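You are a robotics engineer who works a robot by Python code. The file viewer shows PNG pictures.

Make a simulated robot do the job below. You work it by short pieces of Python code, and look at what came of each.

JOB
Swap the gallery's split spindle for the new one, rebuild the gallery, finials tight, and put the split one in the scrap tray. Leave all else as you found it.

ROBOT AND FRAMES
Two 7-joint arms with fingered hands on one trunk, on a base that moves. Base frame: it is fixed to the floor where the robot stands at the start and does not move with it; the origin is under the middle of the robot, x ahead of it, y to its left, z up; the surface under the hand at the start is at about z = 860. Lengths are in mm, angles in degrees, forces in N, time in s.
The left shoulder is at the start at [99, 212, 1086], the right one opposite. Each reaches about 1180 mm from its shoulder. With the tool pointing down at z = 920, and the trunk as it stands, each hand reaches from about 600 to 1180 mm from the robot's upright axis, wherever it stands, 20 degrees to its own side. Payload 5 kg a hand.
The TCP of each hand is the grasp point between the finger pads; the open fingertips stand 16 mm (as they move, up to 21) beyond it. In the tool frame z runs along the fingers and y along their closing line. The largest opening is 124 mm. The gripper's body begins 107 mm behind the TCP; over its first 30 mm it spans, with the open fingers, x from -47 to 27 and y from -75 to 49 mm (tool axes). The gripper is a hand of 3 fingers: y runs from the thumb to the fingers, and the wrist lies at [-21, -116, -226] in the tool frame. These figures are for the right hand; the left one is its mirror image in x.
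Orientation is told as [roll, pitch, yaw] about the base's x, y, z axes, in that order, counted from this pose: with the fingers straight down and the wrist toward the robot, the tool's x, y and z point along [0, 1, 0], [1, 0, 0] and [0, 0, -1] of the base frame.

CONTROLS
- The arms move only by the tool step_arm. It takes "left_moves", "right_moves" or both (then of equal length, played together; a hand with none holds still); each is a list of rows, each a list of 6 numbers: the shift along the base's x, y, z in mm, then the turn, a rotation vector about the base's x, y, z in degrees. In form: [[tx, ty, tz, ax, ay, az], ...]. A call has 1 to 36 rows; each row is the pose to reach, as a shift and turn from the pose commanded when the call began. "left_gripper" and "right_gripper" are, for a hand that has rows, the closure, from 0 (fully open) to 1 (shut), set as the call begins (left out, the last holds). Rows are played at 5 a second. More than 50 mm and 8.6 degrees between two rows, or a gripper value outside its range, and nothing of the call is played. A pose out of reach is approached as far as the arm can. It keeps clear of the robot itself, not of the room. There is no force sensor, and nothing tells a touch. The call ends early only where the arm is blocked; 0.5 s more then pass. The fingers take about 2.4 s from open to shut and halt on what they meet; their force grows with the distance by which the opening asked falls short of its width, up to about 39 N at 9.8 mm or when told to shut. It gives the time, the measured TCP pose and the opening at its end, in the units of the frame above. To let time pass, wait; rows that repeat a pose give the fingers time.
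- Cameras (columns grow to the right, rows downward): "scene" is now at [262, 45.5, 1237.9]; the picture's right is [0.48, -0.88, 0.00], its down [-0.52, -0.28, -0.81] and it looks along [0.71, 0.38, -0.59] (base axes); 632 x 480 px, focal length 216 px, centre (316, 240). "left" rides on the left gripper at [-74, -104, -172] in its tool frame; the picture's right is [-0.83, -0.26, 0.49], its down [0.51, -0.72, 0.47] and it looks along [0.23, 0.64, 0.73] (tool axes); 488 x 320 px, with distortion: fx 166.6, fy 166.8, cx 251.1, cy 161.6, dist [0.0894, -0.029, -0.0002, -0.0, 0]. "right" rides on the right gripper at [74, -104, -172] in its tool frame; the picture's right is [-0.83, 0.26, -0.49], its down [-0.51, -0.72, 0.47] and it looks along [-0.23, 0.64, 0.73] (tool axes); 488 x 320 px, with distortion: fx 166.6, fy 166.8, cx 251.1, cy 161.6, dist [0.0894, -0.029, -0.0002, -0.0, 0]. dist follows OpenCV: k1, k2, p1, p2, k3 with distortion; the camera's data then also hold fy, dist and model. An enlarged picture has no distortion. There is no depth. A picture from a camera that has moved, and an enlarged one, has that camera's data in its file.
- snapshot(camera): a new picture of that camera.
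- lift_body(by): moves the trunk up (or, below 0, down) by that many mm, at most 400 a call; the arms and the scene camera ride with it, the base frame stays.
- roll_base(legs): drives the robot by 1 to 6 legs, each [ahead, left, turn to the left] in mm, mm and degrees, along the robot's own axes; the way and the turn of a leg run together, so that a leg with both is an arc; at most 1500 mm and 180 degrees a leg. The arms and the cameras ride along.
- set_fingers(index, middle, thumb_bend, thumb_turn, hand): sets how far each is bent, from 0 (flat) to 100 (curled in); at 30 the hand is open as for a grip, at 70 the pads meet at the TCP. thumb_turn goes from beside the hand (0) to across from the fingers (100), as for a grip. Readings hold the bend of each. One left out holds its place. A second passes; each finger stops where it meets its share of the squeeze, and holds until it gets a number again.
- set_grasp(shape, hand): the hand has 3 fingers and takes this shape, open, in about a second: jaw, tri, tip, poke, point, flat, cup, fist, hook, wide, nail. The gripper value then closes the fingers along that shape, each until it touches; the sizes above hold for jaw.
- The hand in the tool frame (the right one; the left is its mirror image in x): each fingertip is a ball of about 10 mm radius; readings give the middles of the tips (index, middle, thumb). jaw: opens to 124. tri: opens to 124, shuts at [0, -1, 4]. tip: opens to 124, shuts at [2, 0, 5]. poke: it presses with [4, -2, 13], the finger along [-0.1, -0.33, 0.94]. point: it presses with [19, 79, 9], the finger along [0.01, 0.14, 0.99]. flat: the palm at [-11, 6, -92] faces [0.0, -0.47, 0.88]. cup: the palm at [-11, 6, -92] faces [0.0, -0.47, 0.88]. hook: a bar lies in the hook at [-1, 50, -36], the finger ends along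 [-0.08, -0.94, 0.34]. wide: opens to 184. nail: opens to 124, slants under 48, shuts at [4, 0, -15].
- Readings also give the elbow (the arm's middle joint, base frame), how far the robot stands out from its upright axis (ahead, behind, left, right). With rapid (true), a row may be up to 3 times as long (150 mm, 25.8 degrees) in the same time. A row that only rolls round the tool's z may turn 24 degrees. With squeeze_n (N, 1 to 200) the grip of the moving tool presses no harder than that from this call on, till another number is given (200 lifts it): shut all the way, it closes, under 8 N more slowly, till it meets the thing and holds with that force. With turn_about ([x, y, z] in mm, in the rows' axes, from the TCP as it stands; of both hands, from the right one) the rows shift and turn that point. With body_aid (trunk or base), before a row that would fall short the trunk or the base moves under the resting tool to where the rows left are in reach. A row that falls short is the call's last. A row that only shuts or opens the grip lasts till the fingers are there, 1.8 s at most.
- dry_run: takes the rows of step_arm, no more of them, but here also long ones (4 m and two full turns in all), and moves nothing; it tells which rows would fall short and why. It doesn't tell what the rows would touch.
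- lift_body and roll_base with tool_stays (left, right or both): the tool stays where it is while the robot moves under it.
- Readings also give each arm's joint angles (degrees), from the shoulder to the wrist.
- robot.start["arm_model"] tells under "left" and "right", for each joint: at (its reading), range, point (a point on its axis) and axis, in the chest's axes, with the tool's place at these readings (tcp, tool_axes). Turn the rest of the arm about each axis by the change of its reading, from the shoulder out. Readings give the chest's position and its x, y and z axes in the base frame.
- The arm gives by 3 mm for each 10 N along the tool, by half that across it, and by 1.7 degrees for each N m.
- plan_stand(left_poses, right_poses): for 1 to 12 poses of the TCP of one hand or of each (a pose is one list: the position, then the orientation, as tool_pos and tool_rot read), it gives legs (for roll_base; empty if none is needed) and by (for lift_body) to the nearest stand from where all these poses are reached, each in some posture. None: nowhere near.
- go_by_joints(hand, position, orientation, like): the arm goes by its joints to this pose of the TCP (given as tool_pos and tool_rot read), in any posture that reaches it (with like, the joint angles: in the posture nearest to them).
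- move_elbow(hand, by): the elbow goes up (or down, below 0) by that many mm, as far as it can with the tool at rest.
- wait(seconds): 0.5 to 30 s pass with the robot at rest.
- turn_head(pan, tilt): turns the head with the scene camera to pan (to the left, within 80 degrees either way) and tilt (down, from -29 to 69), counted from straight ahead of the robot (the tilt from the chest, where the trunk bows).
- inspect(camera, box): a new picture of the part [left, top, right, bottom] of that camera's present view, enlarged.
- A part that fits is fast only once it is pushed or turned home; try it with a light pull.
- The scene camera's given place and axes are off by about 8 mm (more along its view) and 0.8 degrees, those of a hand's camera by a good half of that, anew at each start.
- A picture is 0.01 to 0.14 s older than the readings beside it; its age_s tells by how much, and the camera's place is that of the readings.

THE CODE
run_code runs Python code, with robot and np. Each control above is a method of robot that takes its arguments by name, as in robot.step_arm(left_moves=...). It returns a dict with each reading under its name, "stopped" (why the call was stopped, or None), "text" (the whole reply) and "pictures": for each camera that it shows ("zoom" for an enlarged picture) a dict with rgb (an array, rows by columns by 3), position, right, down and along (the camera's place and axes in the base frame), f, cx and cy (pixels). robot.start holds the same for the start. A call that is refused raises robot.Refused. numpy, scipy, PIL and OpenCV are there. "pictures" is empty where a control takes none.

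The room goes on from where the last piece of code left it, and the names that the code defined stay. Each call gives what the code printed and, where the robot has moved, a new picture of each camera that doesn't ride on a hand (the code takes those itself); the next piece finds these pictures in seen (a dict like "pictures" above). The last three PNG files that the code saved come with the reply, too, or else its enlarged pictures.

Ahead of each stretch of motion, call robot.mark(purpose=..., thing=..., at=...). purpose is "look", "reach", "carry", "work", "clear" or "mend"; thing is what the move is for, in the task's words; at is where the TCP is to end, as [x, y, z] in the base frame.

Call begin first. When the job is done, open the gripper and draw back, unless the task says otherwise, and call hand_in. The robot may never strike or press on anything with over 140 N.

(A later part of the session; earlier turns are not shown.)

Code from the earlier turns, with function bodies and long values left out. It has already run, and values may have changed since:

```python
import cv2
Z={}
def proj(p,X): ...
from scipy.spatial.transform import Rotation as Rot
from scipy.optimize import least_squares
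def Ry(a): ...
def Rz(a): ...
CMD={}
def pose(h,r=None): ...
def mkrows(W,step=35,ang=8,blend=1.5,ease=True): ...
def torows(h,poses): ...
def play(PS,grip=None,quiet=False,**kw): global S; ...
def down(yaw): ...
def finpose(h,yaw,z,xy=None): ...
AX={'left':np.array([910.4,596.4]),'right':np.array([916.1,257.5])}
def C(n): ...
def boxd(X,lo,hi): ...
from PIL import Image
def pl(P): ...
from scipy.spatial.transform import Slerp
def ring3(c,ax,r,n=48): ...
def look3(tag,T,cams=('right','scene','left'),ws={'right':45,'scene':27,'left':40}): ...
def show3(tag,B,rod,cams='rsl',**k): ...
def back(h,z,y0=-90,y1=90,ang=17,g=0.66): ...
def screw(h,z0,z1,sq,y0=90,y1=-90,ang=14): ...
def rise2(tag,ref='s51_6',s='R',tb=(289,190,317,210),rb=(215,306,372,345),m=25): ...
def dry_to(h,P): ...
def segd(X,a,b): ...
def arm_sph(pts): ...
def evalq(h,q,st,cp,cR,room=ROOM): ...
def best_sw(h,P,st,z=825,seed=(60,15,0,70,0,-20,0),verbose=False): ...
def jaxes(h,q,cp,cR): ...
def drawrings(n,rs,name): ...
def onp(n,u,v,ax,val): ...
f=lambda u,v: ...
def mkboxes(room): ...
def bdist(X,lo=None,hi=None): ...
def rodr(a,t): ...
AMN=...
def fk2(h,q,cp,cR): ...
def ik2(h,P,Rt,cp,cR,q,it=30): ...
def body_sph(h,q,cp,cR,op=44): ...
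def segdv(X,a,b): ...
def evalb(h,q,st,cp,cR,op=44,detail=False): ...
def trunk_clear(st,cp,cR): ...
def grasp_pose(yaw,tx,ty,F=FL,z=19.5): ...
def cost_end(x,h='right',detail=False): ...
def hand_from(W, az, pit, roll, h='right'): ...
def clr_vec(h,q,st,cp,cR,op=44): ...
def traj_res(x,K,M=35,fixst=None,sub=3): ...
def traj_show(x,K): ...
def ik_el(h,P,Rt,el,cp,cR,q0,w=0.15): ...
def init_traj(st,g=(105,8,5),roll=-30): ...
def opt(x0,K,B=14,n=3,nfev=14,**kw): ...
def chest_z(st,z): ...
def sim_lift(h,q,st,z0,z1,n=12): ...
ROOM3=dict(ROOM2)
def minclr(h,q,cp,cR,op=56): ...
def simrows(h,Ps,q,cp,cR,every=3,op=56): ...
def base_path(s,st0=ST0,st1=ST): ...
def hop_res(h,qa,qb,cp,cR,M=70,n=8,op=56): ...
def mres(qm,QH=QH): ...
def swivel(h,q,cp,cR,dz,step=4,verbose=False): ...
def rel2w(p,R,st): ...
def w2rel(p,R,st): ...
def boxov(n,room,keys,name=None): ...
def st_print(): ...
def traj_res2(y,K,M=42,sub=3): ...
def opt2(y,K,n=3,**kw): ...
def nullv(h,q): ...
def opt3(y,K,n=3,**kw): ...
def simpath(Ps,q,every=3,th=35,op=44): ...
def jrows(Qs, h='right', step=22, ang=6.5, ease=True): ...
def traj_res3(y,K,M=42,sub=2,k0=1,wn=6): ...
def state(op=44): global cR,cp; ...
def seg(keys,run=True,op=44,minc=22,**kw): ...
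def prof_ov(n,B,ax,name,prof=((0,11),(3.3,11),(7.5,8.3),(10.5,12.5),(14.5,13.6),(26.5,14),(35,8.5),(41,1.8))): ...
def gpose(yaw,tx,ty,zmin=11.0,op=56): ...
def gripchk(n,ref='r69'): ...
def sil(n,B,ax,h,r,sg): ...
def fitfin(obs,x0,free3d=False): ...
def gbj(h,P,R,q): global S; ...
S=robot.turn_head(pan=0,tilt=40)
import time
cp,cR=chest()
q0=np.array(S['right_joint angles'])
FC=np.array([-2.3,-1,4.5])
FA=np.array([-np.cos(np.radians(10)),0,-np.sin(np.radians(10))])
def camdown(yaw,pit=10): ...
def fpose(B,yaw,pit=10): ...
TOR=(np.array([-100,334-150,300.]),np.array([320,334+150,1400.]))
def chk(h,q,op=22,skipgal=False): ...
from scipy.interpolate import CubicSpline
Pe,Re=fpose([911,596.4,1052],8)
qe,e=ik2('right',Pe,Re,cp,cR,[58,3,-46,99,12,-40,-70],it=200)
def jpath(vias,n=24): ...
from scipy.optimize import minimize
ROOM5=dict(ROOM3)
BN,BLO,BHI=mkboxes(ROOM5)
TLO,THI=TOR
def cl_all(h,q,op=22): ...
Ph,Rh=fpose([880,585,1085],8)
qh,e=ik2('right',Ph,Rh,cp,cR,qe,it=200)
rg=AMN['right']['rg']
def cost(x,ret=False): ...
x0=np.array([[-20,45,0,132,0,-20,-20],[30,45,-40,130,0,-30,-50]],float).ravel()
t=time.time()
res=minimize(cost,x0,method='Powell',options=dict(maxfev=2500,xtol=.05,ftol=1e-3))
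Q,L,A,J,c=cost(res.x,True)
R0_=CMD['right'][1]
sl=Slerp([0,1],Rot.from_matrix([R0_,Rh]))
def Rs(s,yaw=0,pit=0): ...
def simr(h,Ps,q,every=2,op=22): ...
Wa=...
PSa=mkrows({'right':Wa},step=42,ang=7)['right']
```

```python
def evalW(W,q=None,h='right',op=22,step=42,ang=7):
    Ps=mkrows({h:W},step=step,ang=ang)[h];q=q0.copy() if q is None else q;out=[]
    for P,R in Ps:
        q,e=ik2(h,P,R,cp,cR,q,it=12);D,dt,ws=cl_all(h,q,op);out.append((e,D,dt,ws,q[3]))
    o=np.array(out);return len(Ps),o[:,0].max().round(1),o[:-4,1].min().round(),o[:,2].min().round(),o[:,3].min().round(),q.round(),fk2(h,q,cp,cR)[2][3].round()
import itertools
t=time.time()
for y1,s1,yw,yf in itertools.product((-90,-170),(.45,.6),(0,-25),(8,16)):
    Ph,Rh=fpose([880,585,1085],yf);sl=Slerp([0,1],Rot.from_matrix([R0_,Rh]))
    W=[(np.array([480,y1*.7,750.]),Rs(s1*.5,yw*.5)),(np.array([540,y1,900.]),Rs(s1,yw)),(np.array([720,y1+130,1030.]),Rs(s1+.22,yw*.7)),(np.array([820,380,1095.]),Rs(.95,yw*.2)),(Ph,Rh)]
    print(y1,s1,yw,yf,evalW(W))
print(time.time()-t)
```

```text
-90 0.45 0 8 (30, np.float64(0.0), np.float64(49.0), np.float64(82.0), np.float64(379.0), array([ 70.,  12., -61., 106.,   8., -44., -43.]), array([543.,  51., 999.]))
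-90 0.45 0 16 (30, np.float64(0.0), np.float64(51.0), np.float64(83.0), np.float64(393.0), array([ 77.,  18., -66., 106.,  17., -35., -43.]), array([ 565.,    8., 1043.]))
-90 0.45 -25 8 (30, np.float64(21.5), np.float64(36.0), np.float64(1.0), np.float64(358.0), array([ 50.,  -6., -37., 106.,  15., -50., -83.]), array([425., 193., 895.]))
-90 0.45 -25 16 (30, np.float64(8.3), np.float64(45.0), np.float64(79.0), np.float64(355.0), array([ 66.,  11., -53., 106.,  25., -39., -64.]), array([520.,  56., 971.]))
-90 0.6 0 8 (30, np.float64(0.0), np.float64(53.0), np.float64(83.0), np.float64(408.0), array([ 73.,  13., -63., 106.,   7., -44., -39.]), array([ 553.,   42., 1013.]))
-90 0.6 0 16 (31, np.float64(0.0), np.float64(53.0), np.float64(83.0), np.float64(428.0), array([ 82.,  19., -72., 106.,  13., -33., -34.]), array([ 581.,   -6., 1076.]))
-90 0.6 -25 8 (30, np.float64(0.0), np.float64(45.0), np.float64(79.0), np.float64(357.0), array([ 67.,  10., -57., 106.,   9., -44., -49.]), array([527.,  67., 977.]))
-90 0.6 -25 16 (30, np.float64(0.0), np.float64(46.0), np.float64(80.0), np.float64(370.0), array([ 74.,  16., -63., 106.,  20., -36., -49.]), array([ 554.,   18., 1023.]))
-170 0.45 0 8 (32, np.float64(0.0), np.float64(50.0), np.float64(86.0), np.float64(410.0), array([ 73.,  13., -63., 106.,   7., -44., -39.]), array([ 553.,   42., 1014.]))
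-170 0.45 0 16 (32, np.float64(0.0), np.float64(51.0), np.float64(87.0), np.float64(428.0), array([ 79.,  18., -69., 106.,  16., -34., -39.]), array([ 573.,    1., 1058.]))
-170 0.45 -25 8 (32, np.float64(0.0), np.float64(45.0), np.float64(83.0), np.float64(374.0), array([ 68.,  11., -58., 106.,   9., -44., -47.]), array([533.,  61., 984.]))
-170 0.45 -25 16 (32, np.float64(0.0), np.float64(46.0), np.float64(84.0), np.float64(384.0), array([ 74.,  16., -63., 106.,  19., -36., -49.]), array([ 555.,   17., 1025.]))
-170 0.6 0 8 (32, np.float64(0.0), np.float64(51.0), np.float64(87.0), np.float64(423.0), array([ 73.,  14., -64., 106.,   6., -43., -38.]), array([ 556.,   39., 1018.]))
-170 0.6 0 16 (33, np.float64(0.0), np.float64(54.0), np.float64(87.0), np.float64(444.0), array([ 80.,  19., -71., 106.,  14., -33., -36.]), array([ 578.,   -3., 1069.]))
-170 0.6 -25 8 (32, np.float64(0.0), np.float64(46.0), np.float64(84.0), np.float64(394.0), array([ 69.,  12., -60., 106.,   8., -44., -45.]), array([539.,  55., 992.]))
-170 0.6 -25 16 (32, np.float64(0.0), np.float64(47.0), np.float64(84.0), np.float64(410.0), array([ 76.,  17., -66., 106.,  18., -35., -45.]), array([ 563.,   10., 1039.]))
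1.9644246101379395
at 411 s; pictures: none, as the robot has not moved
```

```python
YF=10
Ph,Rh=fpose([872,582,1066],YF);sl=Slerp([0,1],Rot.from_matrix([R0_,Rh]))
y1,s1=-100,.6
WR=[(np.array([475,y1*.7,750.]),Rs(s1*.5)),(np.array([530,y1,900.]),Rs(s1)),(np.array([705,y1+135,1030.]),Rs(s1+.22)),(np.array([805,385,1090.]),Rs(.95)),(Ph,Rh)]
PSr=mkrows({'right':WR},step=42,ang=7)['right'];print(len(PSr));qa=simr('right',PSr,q0)
ql=np.array(S['left_joint angles'])
for WL in ([(np.array([700,790,1190.]),down(30)),(np.array([900,650,1190.]),down(90))],[(np.array([720,760,1170.]),down(0)),(np.array([900,650,1190.]),down(70))]):
    PSl=mkrows({'left':WL},step=35,ang=7)['left'];print(len(PSl));qb=simr('left',PSl,ql,op=58)
    Ps=[finpose('left',y,1052,AX['left']) for y in range(90,-91,-10)]
    q=qb.copy()
    for s in np.linspace(0,1,6): q,e=ik2('left',PSl[-1][0]*(1-s)+Ps[0][0]*s,Ps[0][1],cp,cR,q)
    simr('left',Ps,q,every=3,op=28)
```

```text
30
1 [-32  18   8 125   0 -20  -8] 0.0 [419 -29 650] el [-167  -36  998] ((179, 'midP', 'top'), (103, 'cam'), 487)
3 [-34  28  11 129   1 -14  -9] 0.0 [456 -56 717] el [-152 -113 1034] ((121, 'midP', 'top'), (155, 'cam'), 463)
5 [-38  37  17 131   1  -6 -10] 0.0 [488 -77 785] el [-132 -179 1081] ((88, 'midD', 'top'), (207, 'cam'), 446)
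7 [-44  45  25 133   1   2 -11] 0.0 [514 -90 855] el [-109 -232 1135] ((66, 'mid', 'top'), (239, 'kn1'), 434)
9 [-46  52  31 134   1   5 -11] 0.0 [553 -80 914] el [ -70 -270 1162] ((60, 'idx', 'top'), (249, 'kn1'), 424)
11 [-39  60  28 136   1   1 -11] 0.0 [608 -40 958] el [  -5 -303 1159] ((68, 'idx', 'tray'), (251, 'palm'), 411)
13 [-26  68  21 136   1  -4 -10] 0.0 [ 665    4 1000] el [  77 -330 1162] ((89, 'idx', 'tray'), (261, 'wr-'), 411)
15 [  0  74  -2 136   1  -9 -10] 0.0 [ 708   61 1031] el [ 160 -340 1161] ((120, 'idx', 'tray'), (247, 'wr-'), 412)
17 [ 32  71 -32 137   4 -18 -15] 0.0 [ 734  137 1047] el [ 238 -325 1129] ((135, 'idx', 'tray'), (214, 'wr-'), 405)
19 [ 48  61 -46 136   9 -27 -24] 0.0 [ 757  216 1061] el [ 313 -285 1081] ((118, 'idx', 'gal'), (195, 'bulb1'), 411)
21 [ 57  50 -53 133  11 -35 -30] 0.0 [ 779  295 1075] el [ 385 -229 1044] ((100, 'thb', 'gal'), (179, 'bulb1'), 431)
23 [ 63  40 -57 129  11 -40 -34] 0.0 [ 802  374 1086] el [ 447 -163 1022] ((85, 'thb', 'gal'), (180, 'bulb2'), 465)
25 [ 67  30 -61 122   9 -42 -36] 0.0 [ 826  453 1088] el [ 495  -91 1009] ((68, 'idx', 'gal'), (196, 'bulb2'), 512)
27 [ 70  21 -63 113   8 -42 -38] 0.0 [ 851  533 1086] el [ 530  -18 1006] ((51, 'idx', 'gal'), (209, 'elb'), 568)
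29 [ 72  15 -65 107   7 -41 -39] 0.0 [ 867  582 1085] el [ 547   27 1010] ((43, 'idx', 'gal'), (194, 'elb'), 606)
20
1 [-37  55  87 132  75 -86  26] 0.0 [ 469  955 1155] el [ -34  956 1168] ((166, 'elb', 'sofa'), (345, 'cam'), 438)
3 [-37  64  83 134  71 -86  38] 0.0 [ 524  916 1163] el [  21  988 1200] ((198, 'elb', 'sofa'), (322, 'cam'), 429)
5 [-38  73  81 133  69 -87  49] 0.0 [ 579  876 1171] el [  86 1011 1239] ((236, 'mid', 'sofa'), (314, 'cam'), 432)
7 [-39  83  78 131  67 -88  59] 0.0 [ 634  837 1180] el [ 158 1023 1280] ((245, 'mid', 'sofa'), (322, 'cam'), 447)
9 [-40  93  77 128  66 -88  68] 0.0 [ 687  799 1187] el [ 229 1020 1319] ((252, 'mid', 'sofa'), (323, 'bulb1'), 471)
11 [-41 104  76 123  65 -94  84] 0.0 [ 736  765 1190] el [ 309 1000 1357] ((239, 'idx', 'gal'), (317, 'bulb1'), 502)
13 [ -43  114   75  116   66 -101  100] 0.0 [ 781  733 1190] el [ 385  965 1387] ((206, 'thb', 'gal'), (324, 'bulb2'), 546)
15 [ -45  124   75  107   70 -107  113] 0.0 [ 826  702 1190] el [ 453  918 1406] ((169, 'thb', 'gal'), (342, 'bulb2'), 604)
17 [ -48  134   75   96   74 -112  124] 0.0 [ 872  670 1190] el [ 512  863 1414] ((147, 'thb', 'rod'), (343, 'elb'), 670)
19 [ -50  140   76   88   77 -114  130] 0.0 [ 900  650 1190] el [ 544  825 1415] ((139, 'thb', 'rod'), (326, 'elb'), 715)
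2 [-57 141  72  94  67 -99 123] 0.0 [ 912  595 1052] el [ 562  818 1362] ((10, 'idx', 'rod'), (330, 'elb'), 681)
5 [-56 134  70 102  59 -83 100] 0.0 [ 912  594 1052] el [ 524  864 1364] ((10, 'thb', 'rod'), (350, 'elb'), 636)
8 [-55 127  70 104  60 -63  72] 0.0 [ 911  594 1052] el [ 485  904 1358] ((11, 'mid', 'gal'), (362, 'bulb2'), 621)
11 [-56 124  70 101  77 -47  31] 0.0 [ 909  594 1052] el [ 463  922 1351] ((10, 'idx', 'rod'), (379, 'elb'), 644)
14 [-60 124  76  91 107 -47 -21] 0.0 [ 908  595 1052] el [ 471  919 1332] ((10, 'thb', 'rod'), (378, 'elb'), 694)
17 [-64 129  80  79 126 -63 -61] 0.0 [ 908  596 1052] el [ 505  891 1317] ((11, 'mid', 'rod'), (365, 'elb'), 755)
18 [-65 132  82  75 128 -70 -71] 0.0 [ 908  597 1052] el [ 519  876 1313] ((11, 'idx', 'rod'), (358, 'elb'), 774)
22
1 [-37  55  86 132  77 -85  22] 0.0 [ 469  953 1152] el [ -35  954 1165] ((163, 'elb', 'sofa'), (347, 'cam'), 442)
3 [-36  62  82 132  76 -83  27] 0.0 [ 524  911 1156] el [  14  983 1192] ((190, 'elb', 'sofa'), (324, 'cam'), 438)
5 [-37  71  79 132  75 -80  32] 0.0 [ 579  869 1160] el [  72 1007 1225] ((223, 'elb', 'sofa'), (311, 'cam'), 444)
7 [-37  80  76 129  75 -76  36] 0.0 [ 634  826 1164] el [ 134 1020 1263] ((229, 'mid', 'sofa'), (309, 'cam'), 460)
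9 [-38  89  73 126  75 -72  39] 0.0 [ 688  785 1168] el [ 199 1023 1300] ((233, 'mid', 'sofa'), (319, 'cam'), 484)
11 [-39  97  72 123  72 -72  48] 0.0 [ 734  752 1172] el [ 259 1014 1333] ((204, 'idx', 'gal'), (338, 'cam'), 503)
13 [-40 105  71 121  67 -79  67] 0.0 [ 771  729 1176] el [ 319  996 1363] ((183, 'idx', 'gal'), (330, 'bulb1'), 519)
15 [-41 114  71 116  66 -86  83] 0.0 [ 806  707 1180] el [ 379  967 1390] ((170, 'idx', 'gal'), (328, 'bulb2'), 548)
17 [-42 123  71 110  67 -93  97] 0.0 [ 842  685 1184] el [ 436  929 1412] ((160, 'thb', 'gal'), (336, 'bulb2'), 589)
19 [ -44  131   71  101   70 -100  108] 0.0 [ 878  664 1188] el [ 488  883 1426] ((146, 'thb', 'rod'), (351, 'elb'), 641)
21 [ -45  136   71   95   73 -103  115] 0.0 [ 900  650 1190] el [ 517  851 1431] ((141, 'thb', 'rod'), (336, 'elb'), 677)
2 [-55 142  68  94  69 -97 124] 0.0 [ 912  595 1052] el [ 563  814 1377] ((10, 'idx', 'rod'), (327, 'elb'), 681)
5 [-53 135  67 102  61 -81 101] 0.0 [ 912  594 1052] el [ 525  861 1379] ((10, 'thb', 'rod'), (347, 'elb'), 636)
8 [-53 128  67 104  61 -62  73] 0.0 [ 911  594 1052] el [ 486  901 1371] ((11, 'mid', 'gal'), (361, 'bulb2'), 621)
11 [-53 124  67 101  78 -45  32] 0.0 [ 909  594 1052] el [ 464  920 1363] ((10, 'idx', 'rod'), (377, 'elb'), 644)
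14 [-58 125  73  91 108 -46 -21] 0.0 [ 908  595 1052] el [ 471  918 1342] ((10, 'thb', 'rod'), (377, 'elb'), 694)
17 [-64 129  81  79 126 -64 -61] 0.0 [ 908  596 1052] el [ 505  891 1316] ((11, 'mid', 'rod'), (365, 'elb'), 755)
18 [-65 132  82  75 128 -71 -71] 0.0 [ 908  597 1052] el [ 519  876 1311] ((11, 'idx', 'rod'), (358, 'elb'), 774)
at 411 s; pictures: none, as the robot has not moved
```

```python
WL=[(np.array([720,760,1170.]),down(-5)),(np.array([900,655,1195.]),down(75))]
PS=mkrows({'right':WR,'left':WL},step=42,ang=7)
print(len(PS['right']))
d=robot.dry_run(right_moves=torows('right',PS['right']),left_moves=torows('left',PS['left']));print(d['text'][:600])
# hand-hand distance at the end
qr=simr('right',PS['right'],q0,every=100);qlq=simr('left',PS['left'],ql,every=100,op=58)
n1,X1,r1,_=body_sph('right',qr,cp,cR,22);n2,X2,r2,_=body_sph('left',qlq,cp,cR,58)
D=np.linalg.norm(X1[:,None]-X2[None],axis=2)-r1[:,None]-r2[None];i,j=np.unravel_index(D.argmin(),D.shape);print(D.min(),n1[i],n2[j])
```

```text
30
every row is in reach
left fingertips at the last pose, as now bent (base frame): [[919.0, 691.0, 1190.0], [895.0, 697.0, 1190.0], [890.0, 617.0, 1190.0]]
right fingertips at the last pose, as now bent (base frame): [[867.0, 601.0, 1076.0], [872.0, 601.0, 1100.0], [874.0, 560.0, 1085.0]]
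29 [ 72  15 -65 107   7 -41 -39] 0.0 [ 867  582 1085] el [ 547   27 1010] ((43, 'idx', 'gal'), (194, 'elb'), 606)
29 [ -45  137   71   93   74 -106  118] 0.0 [ 900  655 1195] el [ 521  845 1434] ((145, 'thb', 'rod'), (333, 'elb'), 687)
73.74960210813487 mid thb
at 411 s; pictures: scene
```

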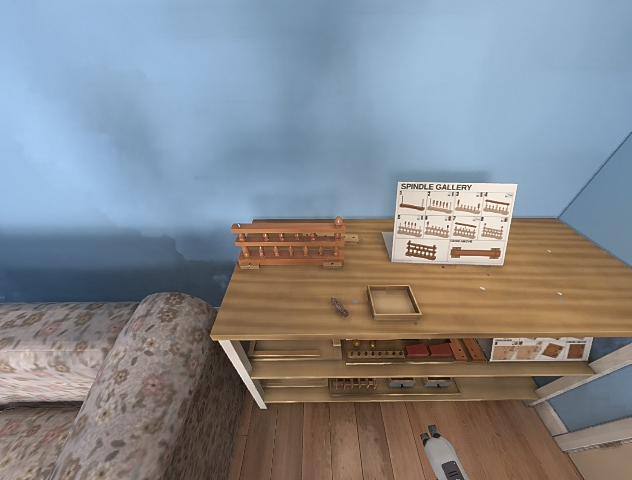

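```python
robot.mark(purpose='carry',thing='left finial to its rod',at=[float(v) for v in Ph])
play(PS)
print(S['right_elbow'],S['left_elbow'],S['chest position'])
ROD=np.array([911,596.4,1036.6])
look3('a1',[905,594,1045],ws={'right':60,'scene':27,'left':35})
gripchk('r80','r76')
Image.fromarray(np.hstack([np.array(Image.fromarray(Z[c+'a1']['rgb']).resize((640,448))) for c in 'rsl'])).save('b.png')
```

```text
t418.5 right [ 868.5  581.5 1085. ] [-80.1, -0.1, 100.2] err [ 1.43 -0.65 -0.02] [ 0.12 -0.08  0.2 ] open 22.8 [[8.9, 18.2, 4.4], [-16.4, 18.1, 4.6], [0.4, -21.8, 3.3]] q [67.6, 12.8, -59.7, 106.7, 9.4, -40.9, -47.0]
t418.5 left [ 901.1  654.9 1196.2] [-0.1, -0.1, 74.7] err [ 1.1 -0.1  1.2] [ 0.07 -0.12 -0.3 ] open 58.7 [[-8.9, 39.1, 4.9], [15.7, 39.2, 4.8], [-0.1, -40.3, 4.6]] q [-43.2, 137.5, 68.1, 92.9, 76.0, -103.8, 118.1]
[526.7, 47.6, 982.6] [514.6, 841.0, 1444.7] [155.6, 331.5, 1304.9]
r80 (321, 488, 3) {'position': array([ 707.8,  447.8, 1041.8]), 'right': array([-0.38,  0.2 ,  0.9 ]), 'down': array([ 0.67, -0.61,  0.42]), 'along': array([0.64, 0.76, 0.1 ]), 'f': np.float64(677.7), 'cx': np.float64(288.2), 'cy': np.float64(46.9), 'age_s': np.float64(0.021), 'up': np.int64(2)}
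at 418 s; pictures: scene, r80.png, a.png, b.png
```

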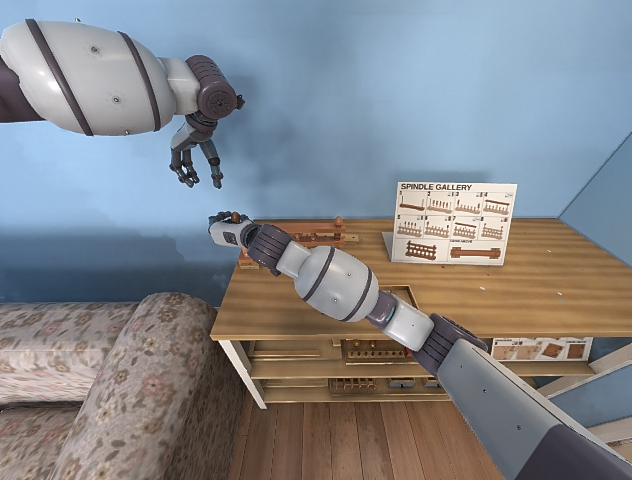

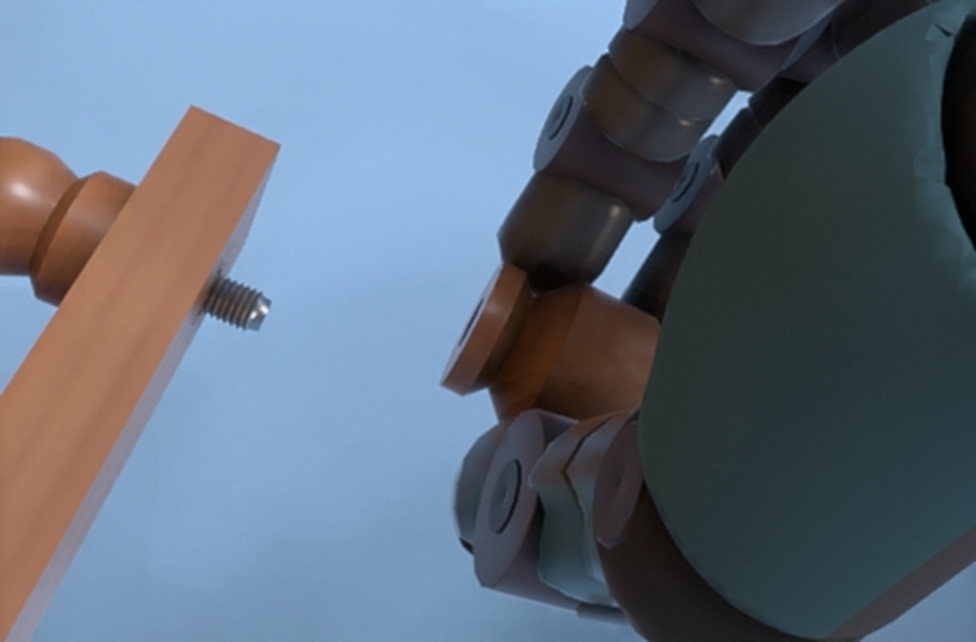

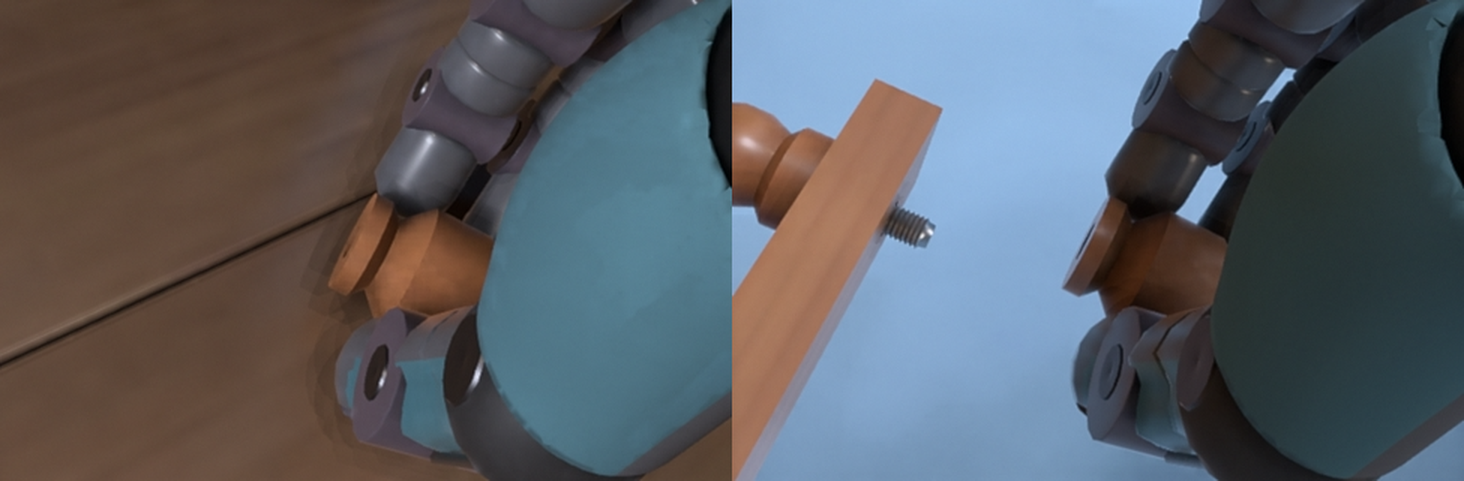

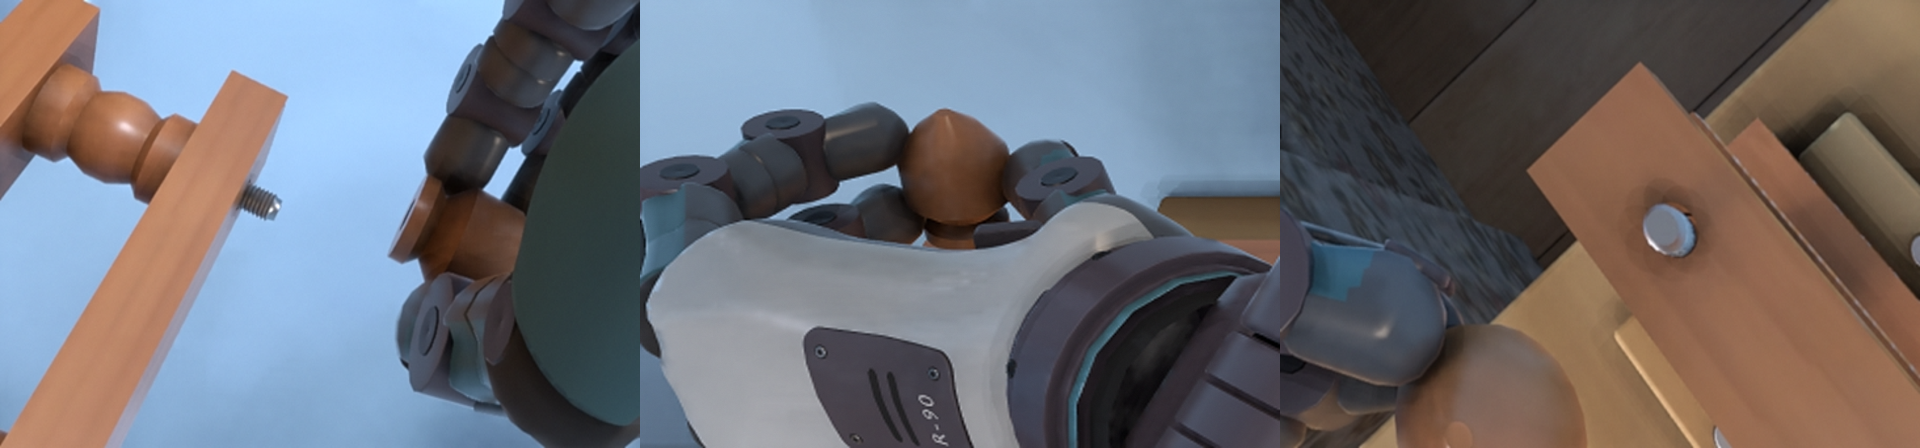

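```python
P,R=pose('right');Bn=P+R@FC-20.5*(R@FA);print(Bn,R@FA)
look3('a2',Bn+[12,5,10],cams=('left',),ws={'left':40})
look3('a2',Bn+[0,0,20],cams=('scene',),ws={'scene':20})
for k in('la2','sa2','ra1','r80'): print(k,Z[k]['rgb'].shape,Z[k]['f'])
```

```text
[ 873.46  581.41 1065.99] [-0. -0.  1.]
la2 (321, 488, 3) 1001.1
sa2 (480, 632, 3) 3419.7
ra1 (321, 488, 3) 647.2
r80 (321, 488, 3) 677.7
at 418 s; pictures: 570_zoom.png, 572_zoom.png
```

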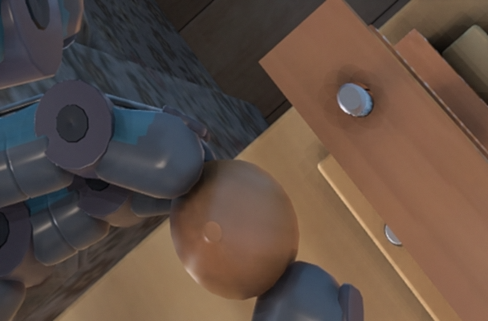

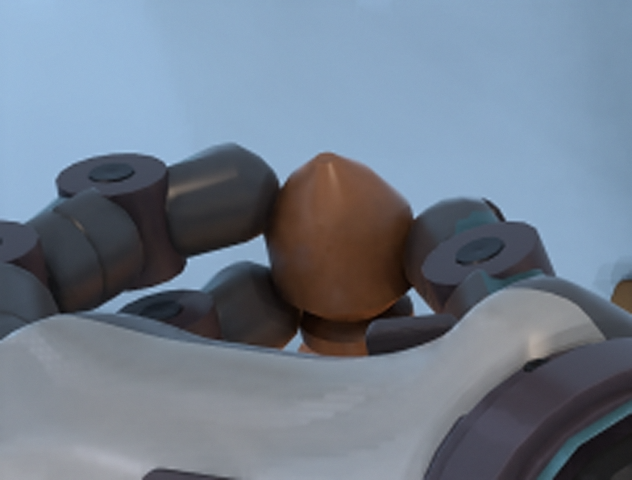

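```python
def ov2(n,B,ax,rod,prof=((0,11),(3.3,11),(14.5,13.6),(26.5,14),(41,1.8))):
    p=Z[n];up=p.get('up',1);im=cv2.resize(p['rgb'],None,fx=up,fy=up,interpolation=cv2.INTER_CUBIC).copy();q=C(n);ax=np.array(ax,float);ax/=np.linalg.norm(ax)
    def pl_(X,col): cv2.polylines(im,[np.round(proj(q,X)*8).astype(np.int32)],True,col,1,cv2.LINE_AA,3)
    if B is not None:
        for h,r in prof: pl_(ring3(np.array(B)+ax*h,ax,r),(255,255,0))
    if rod is not None:
        for z,r in((1024.6,4),(1035,4),(1036.6,2.8)): pl_(ring3(np.r_[rod,z],np.array([0,0,1.]),r),(0,255,0))
    return im
for n,f in(('r80','a'),('la2','b'),('sa2','c')): Image.fromarray(ov2(n,Bn,(0,0,1),[911,596.4])).save(f+'.png')
```

```text
at 418 s; pictures: a.png, b.png, c.png
```

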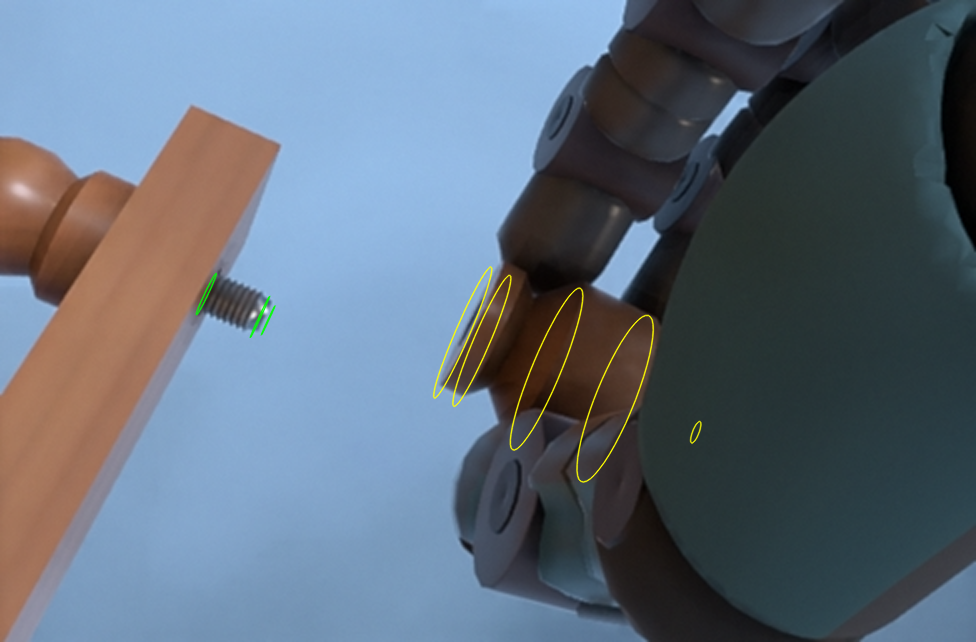

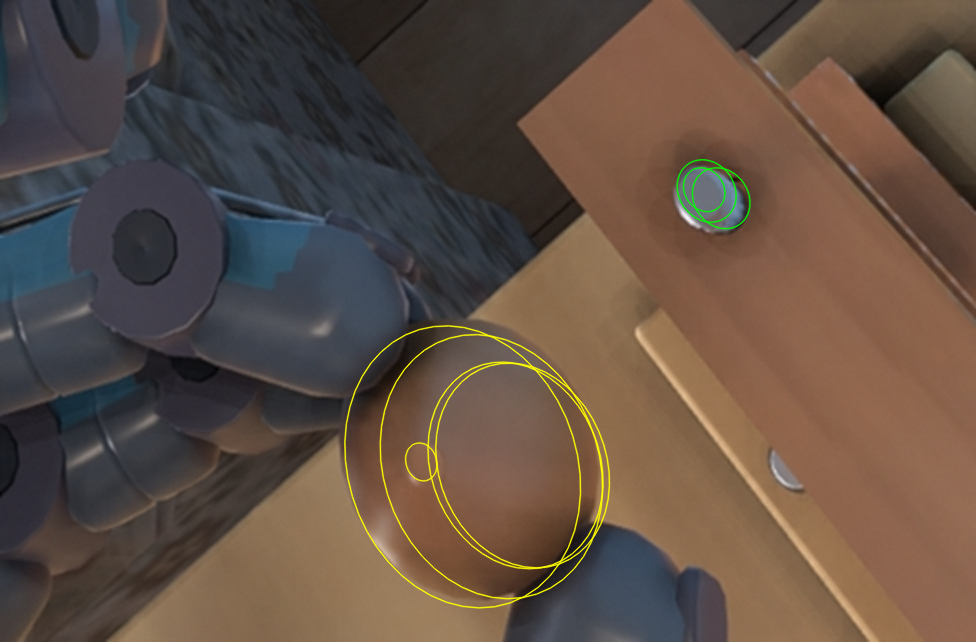

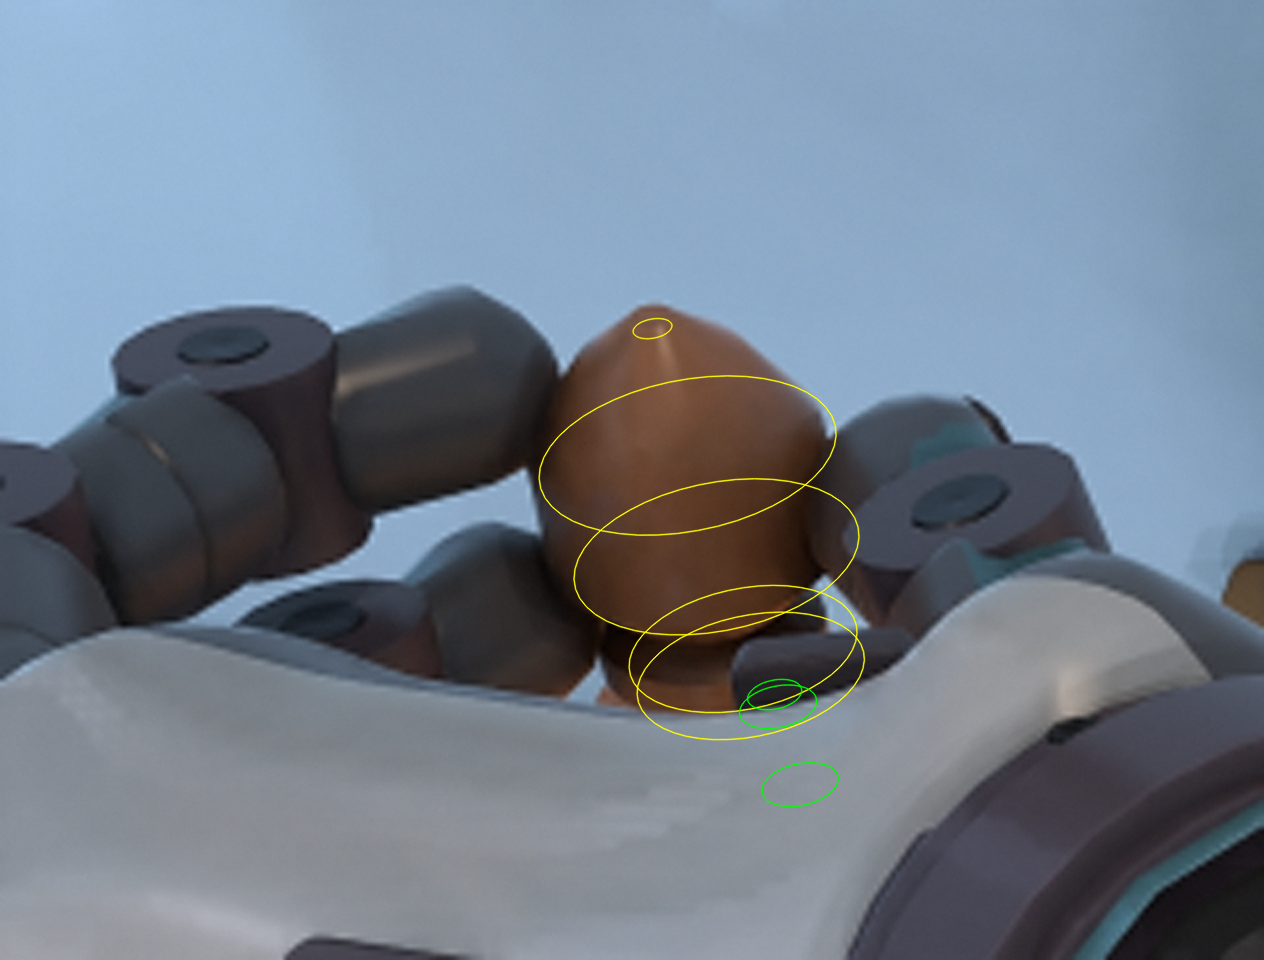

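```python
def grid(n,box,k,name,stepg=20):
    p=Z[n];up=p.get('up',1);im=cv2.resize(p['rgb'],None,fx=up,fy=up,interpolation=cv2.INTER_CUBIC)
    im=im[box[1]:box[3],box[0]:box[2]];im=cv2.resize(im,None,fx=k,fy=k,interpolation=cv2.INTER_CUBIC)
    im=(255*(im/255.)**0.7).astype(np.uint8).copy()
    for x in range(-(-box[0]//stepg)*stepg,box[2],stepg):
        cv2.putText(im,str(x),(int((x-box[0])*k)-10,12),0,.35,(255,255,0),1)
        for y in range(-(-box[1]//stepg)*stepg,box[3],stepg): cv2.circle(im,(int((x-box[0])*k),int((y-box[1])*k)),1,(0,255,0),-1)
    for y in range(-(-box[1]//stepg)*stepg,box[3],stepg): cv2.putText(im,str(y),(0,int((y-box[1])*k)+4),0,.35,(255,255,0),1)
    Image.fromarray(im).save(name+'.png')
grid('r80',(420,240,680,440),4,'a');grid('la2',(320,300,640,620),3,'b');grid('sa2',(500,280,880,730),2,'c')
```

```text
at 418 s; pictures: a.png, b.png, c.png
```

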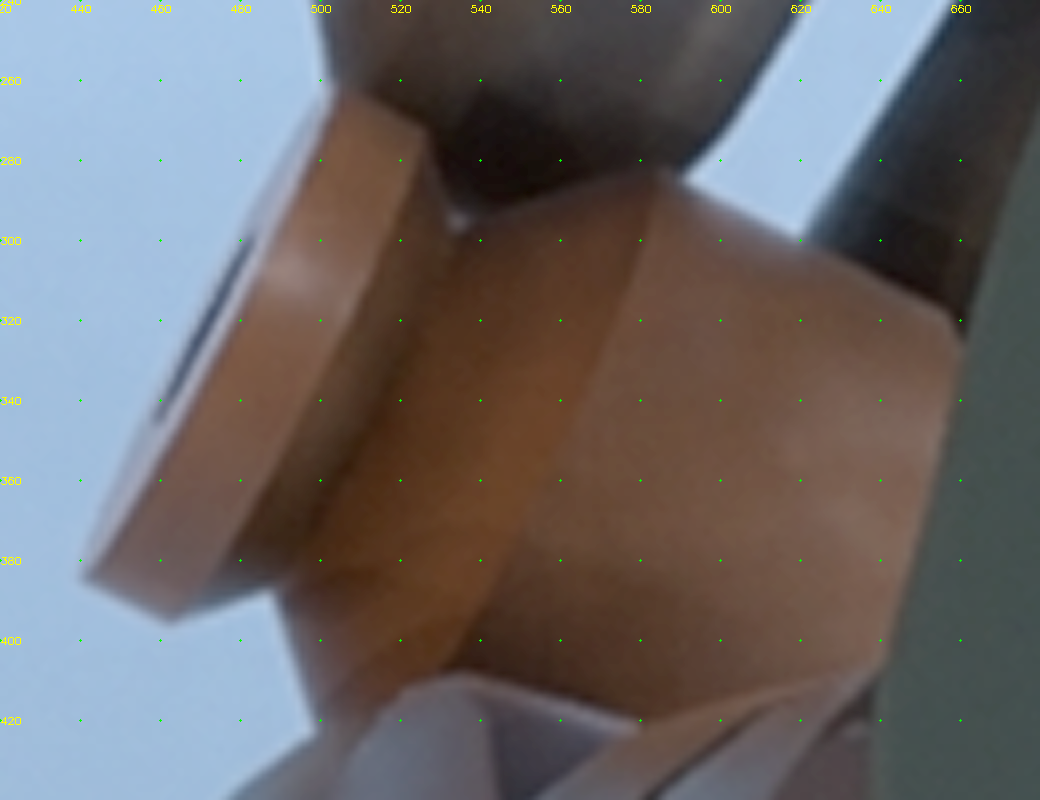

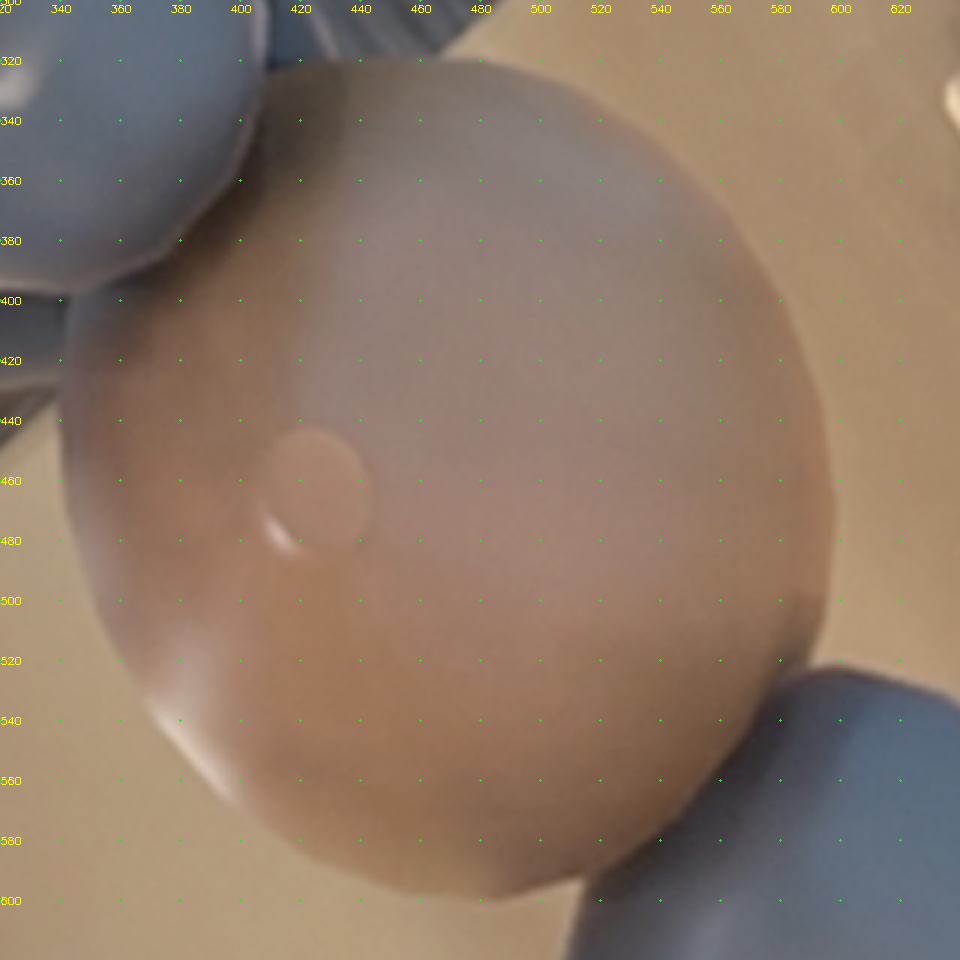

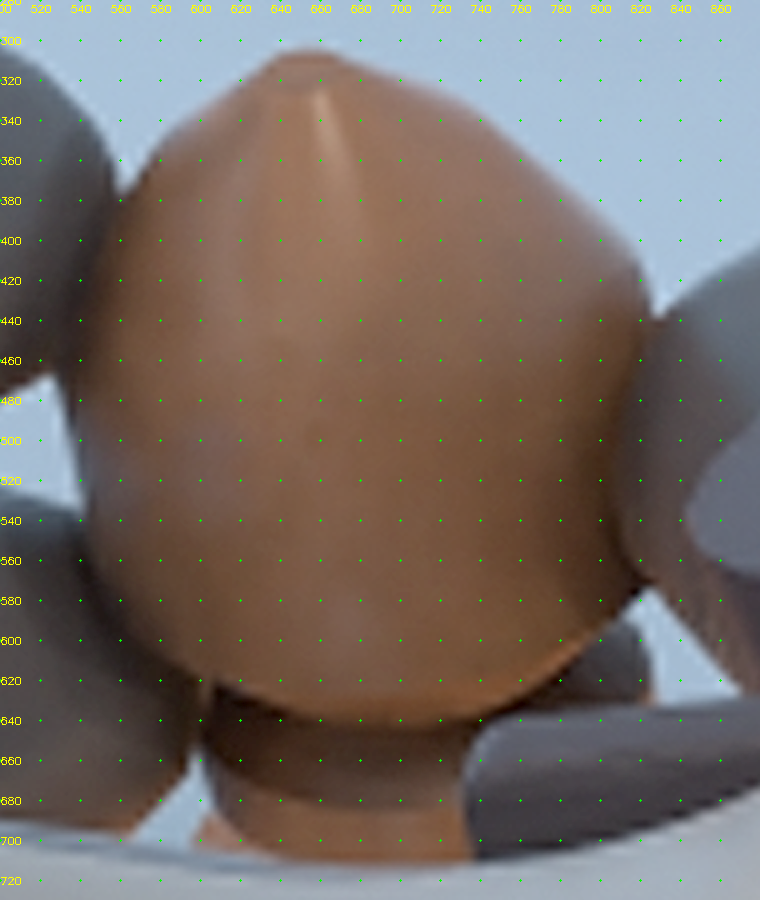

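```python
from scipy.spatial import ConvexHull
def ringp(n,B,ax,h,r,N=90):
    a=np.cross(ax,[1,0,0]);a/=np.linalg.norm(a);b=np.cross(ax,a);t=np.linspace(0,2*np.pi,N,endpoint=False)
    return proj(QQ[n],B+ax*h+r*(np.outer(np.cos(t),a)+np.outer(np.sin(t),b)))
def hull_d(Pts,u):
    H=ConvexHull(Pts);return (H.equations[:,:2]@np.array(u,float).T+H.equations[:,2:]).max(0)
QQ={n:C(n) for n in('r80','la2','sa2')}
BODY=((10.5,12.5),(14.5,13.6),(26.5,14),(35,8.5),(41,1.8))
def resid(x):
    B=x[:3];ax=np.array([x[3],x[4],1.]);ax/=np.linalg.norm(ax);o=[]
    off={'r80':x[5:7],'la2':x[7:9],'sa2':x[9:11]}
    n='r80';f=off[n]
    o+=list(proj(QQ[n],B)+f-[470.8,322.5])
    rg0=ringp(n,B,ax,0,11)+f
    o+=list(hull_d(rg0,[(440.5,384),(504.5,261.5),(478,324.5),(465,350),(491,295),(467,319),(454,347),(484,289)]))
    hb=np.vstack([rg0,ringp(n,B,ax,3.3,11)+f]);o+=list(hull_d(hb,[(451,390),(462,395),(516,266),(527,273)])*.7)
    hb=np.vstack([ringp(n,B,ax,h,r) for h,r in BODY])+f;o+=list(hull_d(hb,[(586,283),(620,300),(656,319)]))
    n='la2';f=off[n];o+=list((proj(QQ[n],B+41*ax)+f-[425.5,462.5])*1.5)
    hb=np.vstack([ringp(n,B,ax,h,r) for h,r in BODY])+f;o+=list(hull_d(hb,[(340,450),(346,490),(365,530),(400,570),(440,593),(485,600),(596,500),(598,465),(590,420),(560,368),(520,334),(480,320),(440,319)])*.6)
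    n='sa2';f=off[n];o+=list((proj(QQ[n],B+41*ax)+f-[652,314])*.7)
    hb=np.vstack([ringp(n,B,ax,h,r) for h,r in BODY])+f;o+=list(hull_d(hb,[(527,468),(542,532),(820,410),(826,436),(600,618),(700,643),(790,603),(583,347),(735,333)])*.4)
    hb=ringp(n,B,ax,3.3,11)+f;o+=list(hull_d(hb,[(602,660),(828,625)])*.3)
    o+=list(x[5:7]/5)+list(x[7:9]/8)+list(x[9:11]/10)
    return np.array(o)
s=least_squares(resid,np.r_[Bn,0,0,np.zeros(6)],x_scale=np.r_[1,1,1,.02,.02,np.ones(6)*5]);print(s.x.round(3),np.degrees(s.x[3:5]),s.fun.round(1))
J=s.jac;print(np.sqrt(np.diag(np.linalg.inv(J.T@J))).round(3))
Bf=s.x[:3];axf=np.r_[s.x[3:5],1];axf/=np.linalg.norm(axf)
for n,f in(('r80','a'),('la2','b'),('sa2','c')): Image.fromarray(ov2(n,Bf,axf,None)).save(f+'.png')
```

```text
[ 873.68  583.32 1068.18    0.01   -0.07   -5.04   -6.17    0.86   -4.35   -8.77    3.46] [ 0.53 -4.1 ] [ 1.6 -0.3 -0.3  0.1  0.7  1.  -0.4  1.4  0.9  0.5 -0.8  0.7  0.1  3.   2.2 -0.2 -2.   0.3  0.1  0.4  1.5  1.1  0.6  0.1 -0.2  0.9  0.8  1.3  0.8  0.8  0.8
 -1.  -1.1 -2.9 -0.2  0.3 -0.8 -0.4 -3.4 -0.1 -4.8 -0.9 -1.3 -0.1 -0.1 -1.  -1.2  0.1 -0.5 -0.9  0.3]
[0.66 0.47 0.53 0.   0.   3.23 3.11 4.53 5.58 4.98 6.24]
at 418 s; pictures: a.png, b.png, c.png
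```

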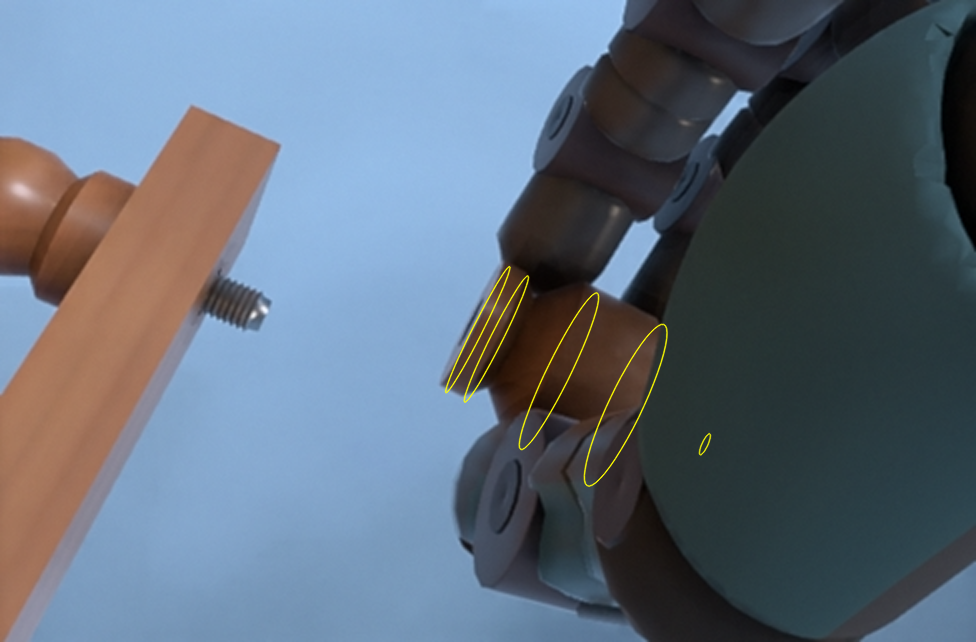

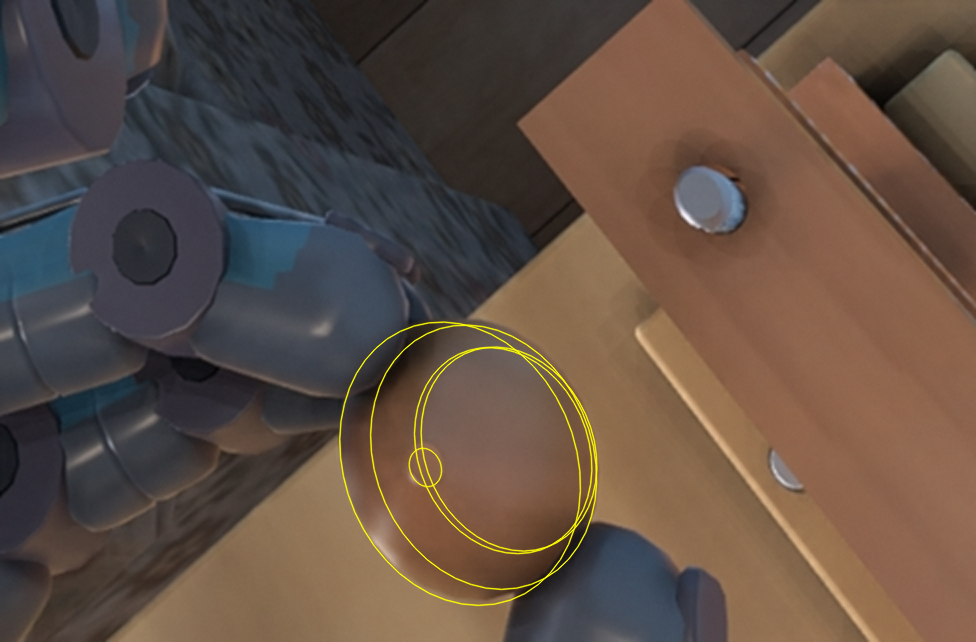

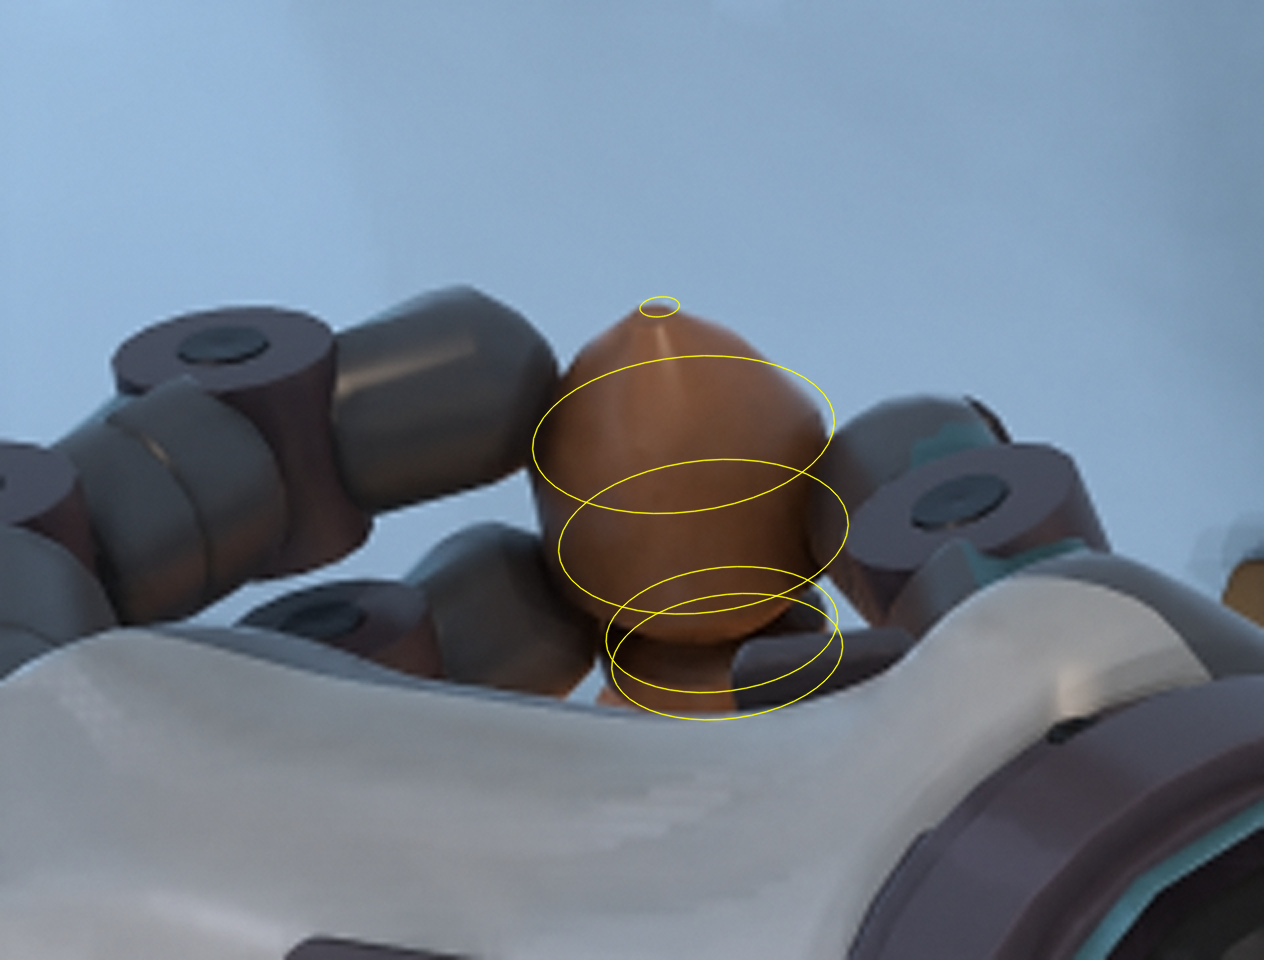

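```python
grid('r80',(180,250,300,350),7,'a',10);grid('la2',(650,140,780,260),6,'b',10)
```

```text
at 418 s; pictures: a.png, b.png
```

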